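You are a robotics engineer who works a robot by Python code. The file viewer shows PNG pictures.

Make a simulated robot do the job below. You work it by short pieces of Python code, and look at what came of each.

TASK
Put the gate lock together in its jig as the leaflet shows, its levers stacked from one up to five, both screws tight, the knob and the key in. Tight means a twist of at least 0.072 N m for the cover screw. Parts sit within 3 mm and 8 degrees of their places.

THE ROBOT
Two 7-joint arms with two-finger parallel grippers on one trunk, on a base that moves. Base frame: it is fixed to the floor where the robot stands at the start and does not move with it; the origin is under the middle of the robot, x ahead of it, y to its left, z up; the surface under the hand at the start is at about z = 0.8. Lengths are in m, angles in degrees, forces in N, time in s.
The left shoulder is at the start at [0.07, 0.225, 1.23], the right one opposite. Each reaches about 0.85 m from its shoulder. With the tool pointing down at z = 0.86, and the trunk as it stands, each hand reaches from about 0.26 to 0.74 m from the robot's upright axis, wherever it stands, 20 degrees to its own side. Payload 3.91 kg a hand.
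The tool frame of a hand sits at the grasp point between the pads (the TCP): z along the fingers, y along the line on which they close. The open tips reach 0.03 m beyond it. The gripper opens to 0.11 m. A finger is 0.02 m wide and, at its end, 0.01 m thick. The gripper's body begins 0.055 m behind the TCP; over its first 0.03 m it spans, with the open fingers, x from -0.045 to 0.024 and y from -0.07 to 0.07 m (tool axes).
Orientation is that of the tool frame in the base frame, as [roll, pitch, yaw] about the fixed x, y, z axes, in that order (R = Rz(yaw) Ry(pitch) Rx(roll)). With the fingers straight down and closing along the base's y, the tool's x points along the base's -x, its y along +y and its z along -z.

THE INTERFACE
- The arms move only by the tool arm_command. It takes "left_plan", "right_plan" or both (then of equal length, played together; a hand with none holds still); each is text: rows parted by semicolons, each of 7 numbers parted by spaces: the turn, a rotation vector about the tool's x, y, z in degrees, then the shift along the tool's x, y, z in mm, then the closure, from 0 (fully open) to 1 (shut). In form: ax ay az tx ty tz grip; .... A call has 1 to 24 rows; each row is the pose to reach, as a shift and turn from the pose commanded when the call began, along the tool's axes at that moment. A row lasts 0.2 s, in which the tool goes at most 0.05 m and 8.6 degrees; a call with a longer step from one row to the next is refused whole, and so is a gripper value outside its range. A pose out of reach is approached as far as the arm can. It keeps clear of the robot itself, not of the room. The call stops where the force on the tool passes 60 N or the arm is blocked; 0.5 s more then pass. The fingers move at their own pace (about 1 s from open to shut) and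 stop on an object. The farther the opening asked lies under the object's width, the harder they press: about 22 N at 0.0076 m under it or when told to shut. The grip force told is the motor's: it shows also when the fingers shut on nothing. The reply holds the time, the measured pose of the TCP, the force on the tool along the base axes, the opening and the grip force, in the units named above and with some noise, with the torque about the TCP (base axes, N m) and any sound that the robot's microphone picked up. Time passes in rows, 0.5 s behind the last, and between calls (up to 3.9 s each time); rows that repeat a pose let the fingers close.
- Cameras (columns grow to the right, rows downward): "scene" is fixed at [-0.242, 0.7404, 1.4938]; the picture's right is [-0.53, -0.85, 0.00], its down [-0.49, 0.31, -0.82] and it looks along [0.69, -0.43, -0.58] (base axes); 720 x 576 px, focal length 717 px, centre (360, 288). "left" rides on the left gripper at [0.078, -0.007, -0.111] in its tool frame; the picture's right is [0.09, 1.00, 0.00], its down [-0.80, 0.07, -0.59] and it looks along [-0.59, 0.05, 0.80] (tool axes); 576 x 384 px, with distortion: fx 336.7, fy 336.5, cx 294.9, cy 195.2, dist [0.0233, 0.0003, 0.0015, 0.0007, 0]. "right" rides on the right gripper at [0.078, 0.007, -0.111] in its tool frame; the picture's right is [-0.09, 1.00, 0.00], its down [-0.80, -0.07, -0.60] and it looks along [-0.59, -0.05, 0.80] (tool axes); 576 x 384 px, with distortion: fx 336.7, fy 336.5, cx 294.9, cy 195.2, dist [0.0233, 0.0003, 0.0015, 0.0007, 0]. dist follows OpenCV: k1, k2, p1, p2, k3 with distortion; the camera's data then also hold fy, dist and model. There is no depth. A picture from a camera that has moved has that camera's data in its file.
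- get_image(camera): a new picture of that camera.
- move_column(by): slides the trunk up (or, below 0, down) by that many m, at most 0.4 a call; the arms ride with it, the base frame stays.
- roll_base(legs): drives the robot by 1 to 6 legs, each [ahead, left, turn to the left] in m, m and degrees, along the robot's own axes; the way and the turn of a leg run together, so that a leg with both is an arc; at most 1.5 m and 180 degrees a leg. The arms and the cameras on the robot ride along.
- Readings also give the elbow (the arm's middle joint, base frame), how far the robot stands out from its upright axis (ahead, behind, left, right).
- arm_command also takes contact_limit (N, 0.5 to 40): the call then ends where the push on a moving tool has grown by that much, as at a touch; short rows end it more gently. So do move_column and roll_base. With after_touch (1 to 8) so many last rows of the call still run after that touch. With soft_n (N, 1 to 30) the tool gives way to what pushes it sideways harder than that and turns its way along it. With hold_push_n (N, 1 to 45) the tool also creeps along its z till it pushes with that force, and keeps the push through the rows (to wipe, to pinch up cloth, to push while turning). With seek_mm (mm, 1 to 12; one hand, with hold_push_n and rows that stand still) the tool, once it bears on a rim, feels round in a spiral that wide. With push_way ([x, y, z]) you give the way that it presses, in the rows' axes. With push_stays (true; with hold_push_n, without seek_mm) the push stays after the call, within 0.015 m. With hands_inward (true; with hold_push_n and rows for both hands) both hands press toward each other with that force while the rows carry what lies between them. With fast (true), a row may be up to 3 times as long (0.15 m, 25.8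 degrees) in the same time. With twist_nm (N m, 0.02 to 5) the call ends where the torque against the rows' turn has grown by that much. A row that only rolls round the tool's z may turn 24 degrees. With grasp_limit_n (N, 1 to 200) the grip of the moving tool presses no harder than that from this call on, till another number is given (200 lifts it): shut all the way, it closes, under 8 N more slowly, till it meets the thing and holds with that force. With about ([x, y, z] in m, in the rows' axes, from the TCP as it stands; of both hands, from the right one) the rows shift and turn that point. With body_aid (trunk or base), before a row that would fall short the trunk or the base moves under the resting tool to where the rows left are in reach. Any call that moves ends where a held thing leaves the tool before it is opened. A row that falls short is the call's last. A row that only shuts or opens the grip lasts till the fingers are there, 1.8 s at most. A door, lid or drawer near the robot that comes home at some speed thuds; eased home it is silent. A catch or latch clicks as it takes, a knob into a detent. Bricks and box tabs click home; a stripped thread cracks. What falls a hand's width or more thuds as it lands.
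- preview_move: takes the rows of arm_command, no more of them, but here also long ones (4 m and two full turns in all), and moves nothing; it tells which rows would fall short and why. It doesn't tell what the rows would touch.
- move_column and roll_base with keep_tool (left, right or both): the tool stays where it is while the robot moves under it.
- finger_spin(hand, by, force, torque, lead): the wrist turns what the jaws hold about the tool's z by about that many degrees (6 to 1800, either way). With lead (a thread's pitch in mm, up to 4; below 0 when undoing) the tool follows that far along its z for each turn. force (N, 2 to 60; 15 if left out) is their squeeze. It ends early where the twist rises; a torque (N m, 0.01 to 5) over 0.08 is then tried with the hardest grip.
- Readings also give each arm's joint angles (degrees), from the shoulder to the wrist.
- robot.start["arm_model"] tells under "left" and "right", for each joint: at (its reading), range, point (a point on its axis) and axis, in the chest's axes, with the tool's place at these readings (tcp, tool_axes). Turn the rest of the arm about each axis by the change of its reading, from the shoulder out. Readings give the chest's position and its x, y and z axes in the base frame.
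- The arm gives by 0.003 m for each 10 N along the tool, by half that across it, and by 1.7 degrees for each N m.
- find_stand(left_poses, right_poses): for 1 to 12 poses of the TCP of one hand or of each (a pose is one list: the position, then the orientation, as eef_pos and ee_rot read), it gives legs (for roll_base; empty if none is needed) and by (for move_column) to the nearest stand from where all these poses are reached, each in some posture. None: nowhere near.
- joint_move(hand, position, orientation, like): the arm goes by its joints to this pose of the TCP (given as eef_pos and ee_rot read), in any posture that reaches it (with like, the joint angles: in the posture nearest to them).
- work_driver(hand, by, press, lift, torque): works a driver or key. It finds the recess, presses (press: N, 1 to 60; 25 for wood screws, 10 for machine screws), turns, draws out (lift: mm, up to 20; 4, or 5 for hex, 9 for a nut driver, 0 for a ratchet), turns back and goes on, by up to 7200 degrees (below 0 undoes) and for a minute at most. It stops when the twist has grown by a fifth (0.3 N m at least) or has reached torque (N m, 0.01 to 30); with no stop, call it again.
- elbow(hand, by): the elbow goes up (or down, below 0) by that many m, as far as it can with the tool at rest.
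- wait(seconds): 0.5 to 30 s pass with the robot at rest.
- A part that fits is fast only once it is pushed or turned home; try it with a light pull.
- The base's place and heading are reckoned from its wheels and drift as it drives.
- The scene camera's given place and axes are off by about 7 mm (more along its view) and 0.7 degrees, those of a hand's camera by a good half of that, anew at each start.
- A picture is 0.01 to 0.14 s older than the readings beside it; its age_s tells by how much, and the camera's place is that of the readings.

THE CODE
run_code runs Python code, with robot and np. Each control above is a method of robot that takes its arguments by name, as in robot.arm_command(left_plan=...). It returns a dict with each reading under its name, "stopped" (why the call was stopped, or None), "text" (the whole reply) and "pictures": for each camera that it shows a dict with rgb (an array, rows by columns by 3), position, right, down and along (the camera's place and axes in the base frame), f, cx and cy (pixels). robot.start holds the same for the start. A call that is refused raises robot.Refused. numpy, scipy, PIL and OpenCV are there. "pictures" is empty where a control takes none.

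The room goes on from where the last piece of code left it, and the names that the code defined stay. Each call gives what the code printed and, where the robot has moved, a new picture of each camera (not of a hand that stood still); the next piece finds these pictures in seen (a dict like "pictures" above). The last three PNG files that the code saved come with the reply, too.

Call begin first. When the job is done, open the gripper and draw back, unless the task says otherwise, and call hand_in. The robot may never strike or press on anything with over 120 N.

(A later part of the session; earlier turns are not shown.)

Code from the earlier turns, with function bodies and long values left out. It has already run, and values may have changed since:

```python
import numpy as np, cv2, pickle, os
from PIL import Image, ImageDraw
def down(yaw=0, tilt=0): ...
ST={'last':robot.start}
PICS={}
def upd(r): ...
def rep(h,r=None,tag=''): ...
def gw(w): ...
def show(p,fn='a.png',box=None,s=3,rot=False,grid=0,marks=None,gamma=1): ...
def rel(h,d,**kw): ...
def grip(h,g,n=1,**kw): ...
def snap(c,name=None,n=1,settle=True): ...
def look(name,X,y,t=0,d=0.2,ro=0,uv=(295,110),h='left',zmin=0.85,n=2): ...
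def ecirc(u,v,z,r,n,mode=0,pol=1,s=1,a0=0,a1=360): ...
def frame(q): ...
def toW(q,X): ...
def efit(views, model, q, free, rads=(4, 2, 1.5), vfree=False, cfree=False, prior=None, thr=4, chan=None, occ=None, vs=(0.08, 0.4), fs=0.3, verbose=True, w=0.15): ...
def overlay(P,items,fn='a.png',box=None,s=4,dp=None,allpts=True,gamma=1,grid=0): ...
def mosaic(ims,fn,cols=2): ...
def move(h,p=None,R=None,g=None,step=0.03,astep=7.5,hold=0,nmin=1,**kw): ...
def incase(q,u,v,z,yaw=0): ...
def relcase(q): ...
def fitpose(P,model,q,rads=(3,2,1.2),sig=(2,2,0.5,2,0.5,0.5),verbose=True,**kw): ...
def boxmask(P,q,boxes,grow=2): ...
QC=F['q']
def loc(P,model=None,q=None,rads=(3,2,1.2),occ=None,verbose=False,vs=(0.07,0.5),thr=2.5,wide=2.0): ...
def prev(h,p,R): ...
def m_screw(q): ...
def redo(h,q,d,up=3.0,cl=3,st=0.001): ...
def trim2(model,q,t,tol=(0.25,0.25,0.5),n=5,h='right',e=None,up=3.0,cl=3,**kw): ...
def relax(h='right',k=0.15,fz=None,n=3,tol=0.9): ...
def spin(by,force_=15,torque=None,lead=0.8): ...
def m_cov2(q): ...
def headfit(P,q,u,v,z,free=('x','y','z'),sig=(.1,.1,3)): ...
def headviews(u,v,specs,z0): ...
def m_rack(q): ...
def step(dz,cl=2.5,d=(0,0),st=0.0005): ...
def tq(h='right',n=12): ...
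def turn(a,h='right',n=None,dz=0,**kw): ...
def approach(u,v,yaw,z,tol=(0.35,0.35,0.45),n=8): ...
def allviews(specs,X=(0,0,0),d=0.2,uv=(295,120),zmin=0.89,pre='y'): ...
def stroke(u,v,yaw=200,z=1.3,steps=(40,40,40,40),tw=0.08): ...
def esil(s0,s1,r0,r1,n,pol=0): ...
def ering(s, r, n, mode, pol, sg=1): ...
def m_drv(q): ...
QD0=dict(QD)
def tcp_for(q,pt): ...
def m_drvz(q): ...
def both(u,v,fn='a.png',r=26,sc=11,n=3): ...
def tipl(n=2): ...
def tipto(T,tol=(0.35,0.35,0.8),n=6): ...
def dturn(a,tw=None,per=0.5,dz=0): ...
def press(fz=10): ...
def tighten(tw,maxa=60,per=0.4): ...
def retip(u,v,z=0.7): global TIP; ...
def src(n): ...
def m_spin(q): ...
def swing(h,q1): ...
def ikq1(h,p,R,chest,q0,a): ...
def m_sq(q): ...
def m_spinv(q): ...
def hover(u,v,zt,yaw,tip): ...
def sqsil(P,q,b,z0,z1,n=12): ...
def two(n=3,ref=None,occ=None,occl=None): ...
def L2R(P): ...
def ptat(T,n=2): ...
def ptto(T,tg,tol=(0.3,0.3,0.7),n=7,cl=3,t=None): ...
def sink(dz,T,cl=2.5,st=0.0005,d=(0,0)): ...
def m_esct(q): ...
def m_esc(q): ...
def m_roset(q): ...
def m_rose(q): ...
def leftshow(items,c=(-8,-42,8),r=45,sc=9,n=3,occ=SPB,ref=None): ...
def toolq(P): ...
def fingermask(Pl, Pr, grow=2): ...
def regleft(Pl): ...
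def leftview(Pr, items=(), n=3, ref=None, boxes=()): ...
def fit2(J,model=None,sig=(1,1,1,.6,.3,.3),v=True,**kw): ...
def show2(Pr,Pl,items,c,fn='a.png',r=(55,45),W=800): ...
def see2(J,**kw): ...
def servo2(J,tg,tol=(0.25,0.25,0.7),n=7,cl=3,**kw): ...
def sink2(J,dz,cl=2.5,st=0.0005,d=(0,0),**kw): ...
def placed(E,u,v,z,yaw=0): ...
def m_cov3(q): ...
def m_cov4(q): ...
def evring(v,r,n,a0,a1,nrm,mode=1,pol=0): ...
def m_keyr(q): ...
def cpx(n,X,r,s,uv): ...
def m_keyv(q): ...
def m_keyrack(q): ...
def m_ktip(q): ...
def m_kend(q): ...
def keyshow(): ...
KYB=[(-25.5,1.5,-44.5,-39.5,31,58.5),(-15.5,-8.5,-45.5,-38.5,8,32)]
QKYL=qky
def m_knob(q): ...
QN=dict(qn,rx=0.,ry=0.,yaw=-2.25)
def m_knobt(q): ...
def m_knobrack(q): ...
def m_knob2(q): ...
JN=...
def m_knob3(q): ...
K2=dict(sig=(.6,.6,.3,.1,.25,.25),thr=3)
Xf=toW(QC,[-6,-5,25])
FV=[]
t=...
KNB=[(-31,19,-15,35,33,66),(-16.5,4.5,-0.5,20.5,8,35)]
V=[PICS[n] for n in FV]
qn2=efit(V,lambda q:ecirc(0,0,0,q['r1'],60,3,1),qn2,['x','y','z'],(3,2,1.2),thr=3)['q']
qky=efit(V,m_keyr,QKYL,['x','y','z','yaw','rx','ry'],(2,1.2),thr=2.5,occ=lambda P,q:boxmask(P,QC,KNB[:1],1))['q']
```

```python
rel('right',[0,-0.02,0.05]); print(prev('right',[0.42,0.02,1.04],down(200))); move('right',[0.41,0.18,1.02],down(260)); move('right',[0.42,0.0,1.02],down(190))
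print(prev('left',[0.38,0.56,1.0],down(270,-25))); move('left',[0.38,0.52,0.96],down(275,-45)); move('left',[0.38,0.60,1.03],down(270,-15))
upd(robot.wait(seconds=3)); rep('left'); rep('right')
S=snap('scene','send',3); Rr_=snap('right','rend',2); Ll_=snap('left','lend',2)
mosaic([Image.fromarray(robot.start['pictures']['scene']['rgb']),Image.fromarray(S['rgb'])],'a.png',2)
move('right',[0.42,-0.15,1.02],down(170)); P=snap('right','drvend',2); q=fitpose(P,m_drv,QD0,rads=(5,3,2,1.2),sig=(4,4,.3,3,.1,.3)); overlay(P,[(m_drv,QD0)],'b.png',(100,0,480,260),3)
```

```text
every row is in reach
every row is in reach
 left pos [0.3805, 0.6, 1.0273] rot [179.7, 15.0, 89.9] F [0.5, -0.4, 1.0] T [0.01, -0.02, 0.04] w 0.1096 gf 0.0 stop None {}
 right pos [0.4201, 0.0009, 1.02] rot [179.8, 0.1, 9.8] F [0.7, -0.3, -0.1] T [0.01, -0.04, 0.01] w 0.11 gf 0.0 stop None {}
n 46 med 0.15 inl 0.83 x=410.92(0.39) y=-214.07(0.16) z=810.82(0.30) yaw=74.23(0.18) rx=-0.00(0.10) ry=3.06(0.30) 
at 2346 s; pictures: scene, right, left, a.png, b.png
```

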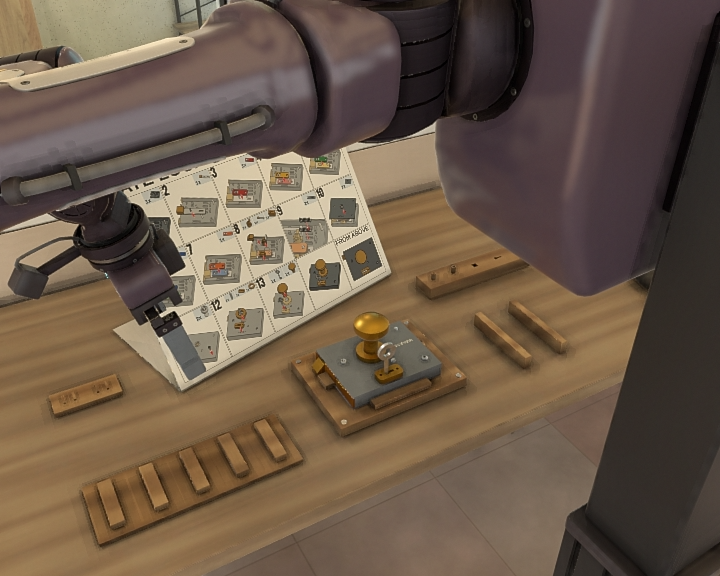

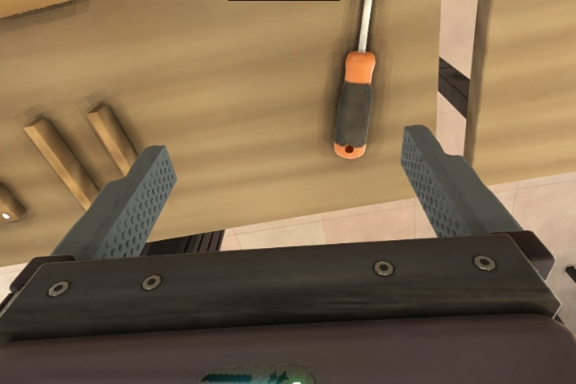

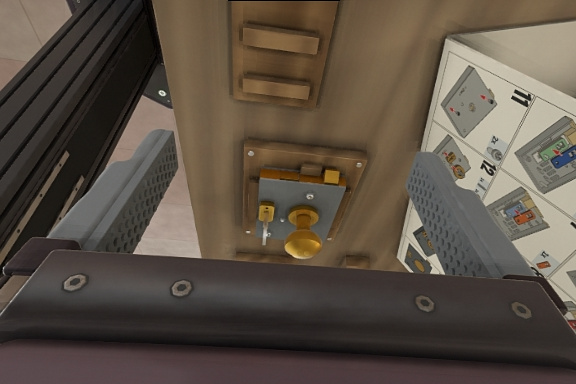

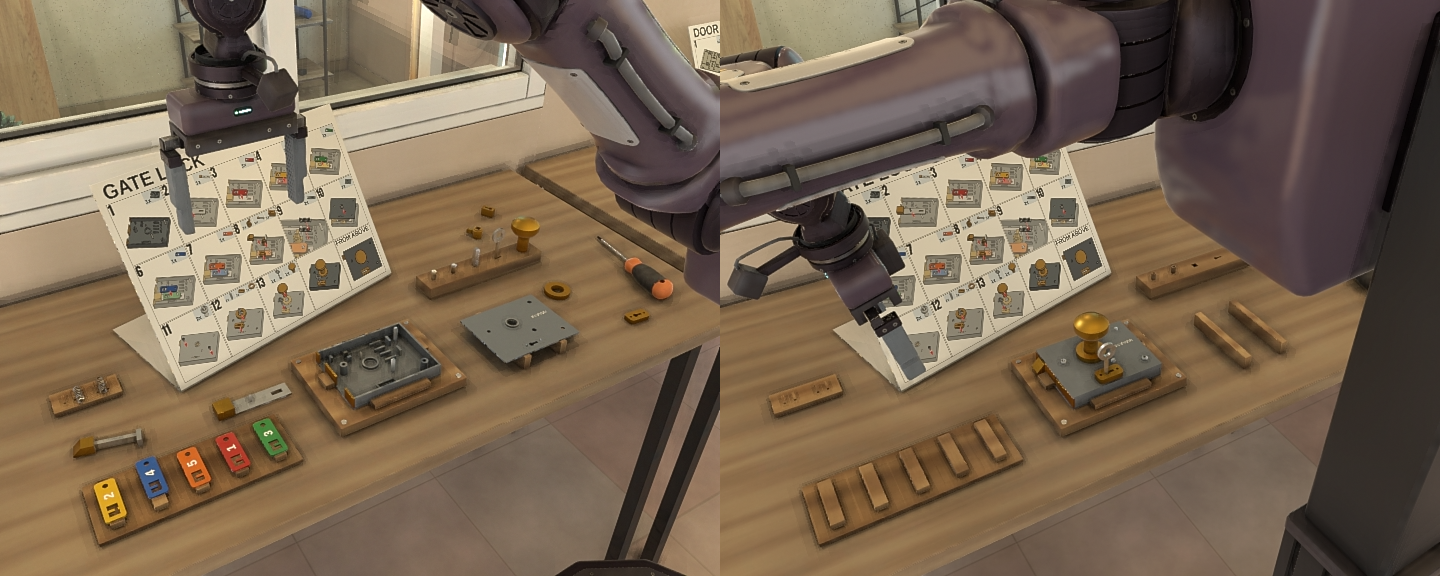

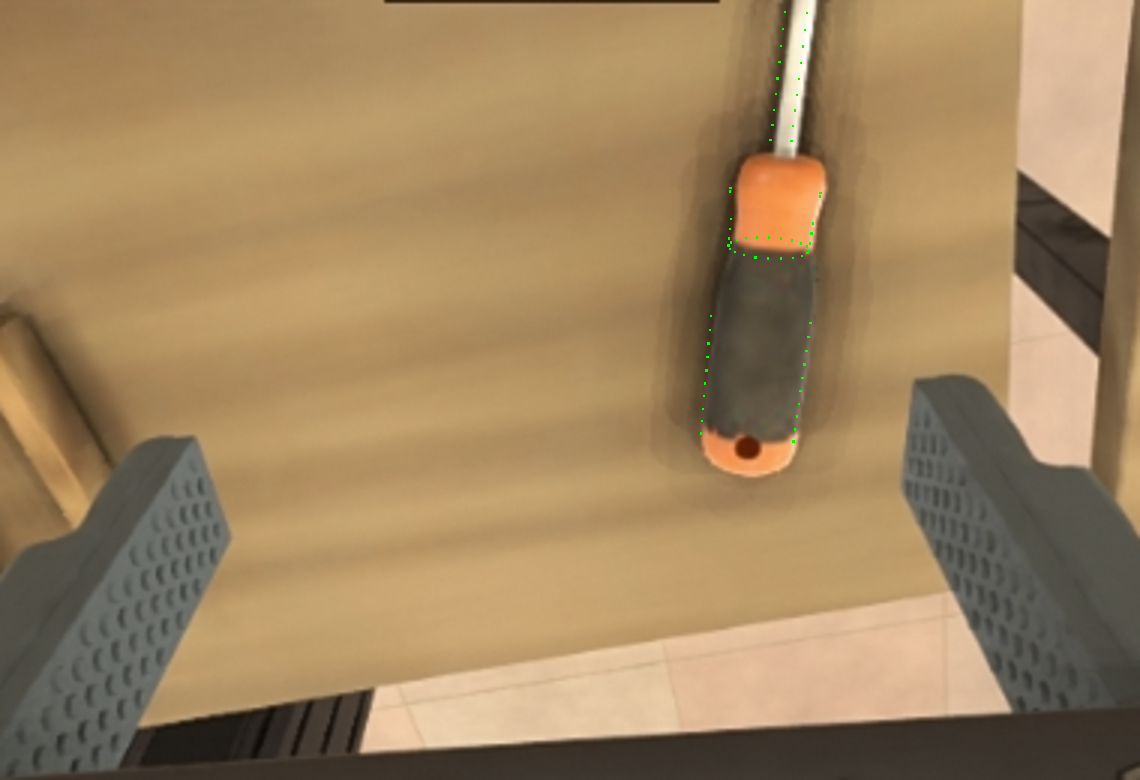

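Request:
hand_in()

```text
Handed in.
```

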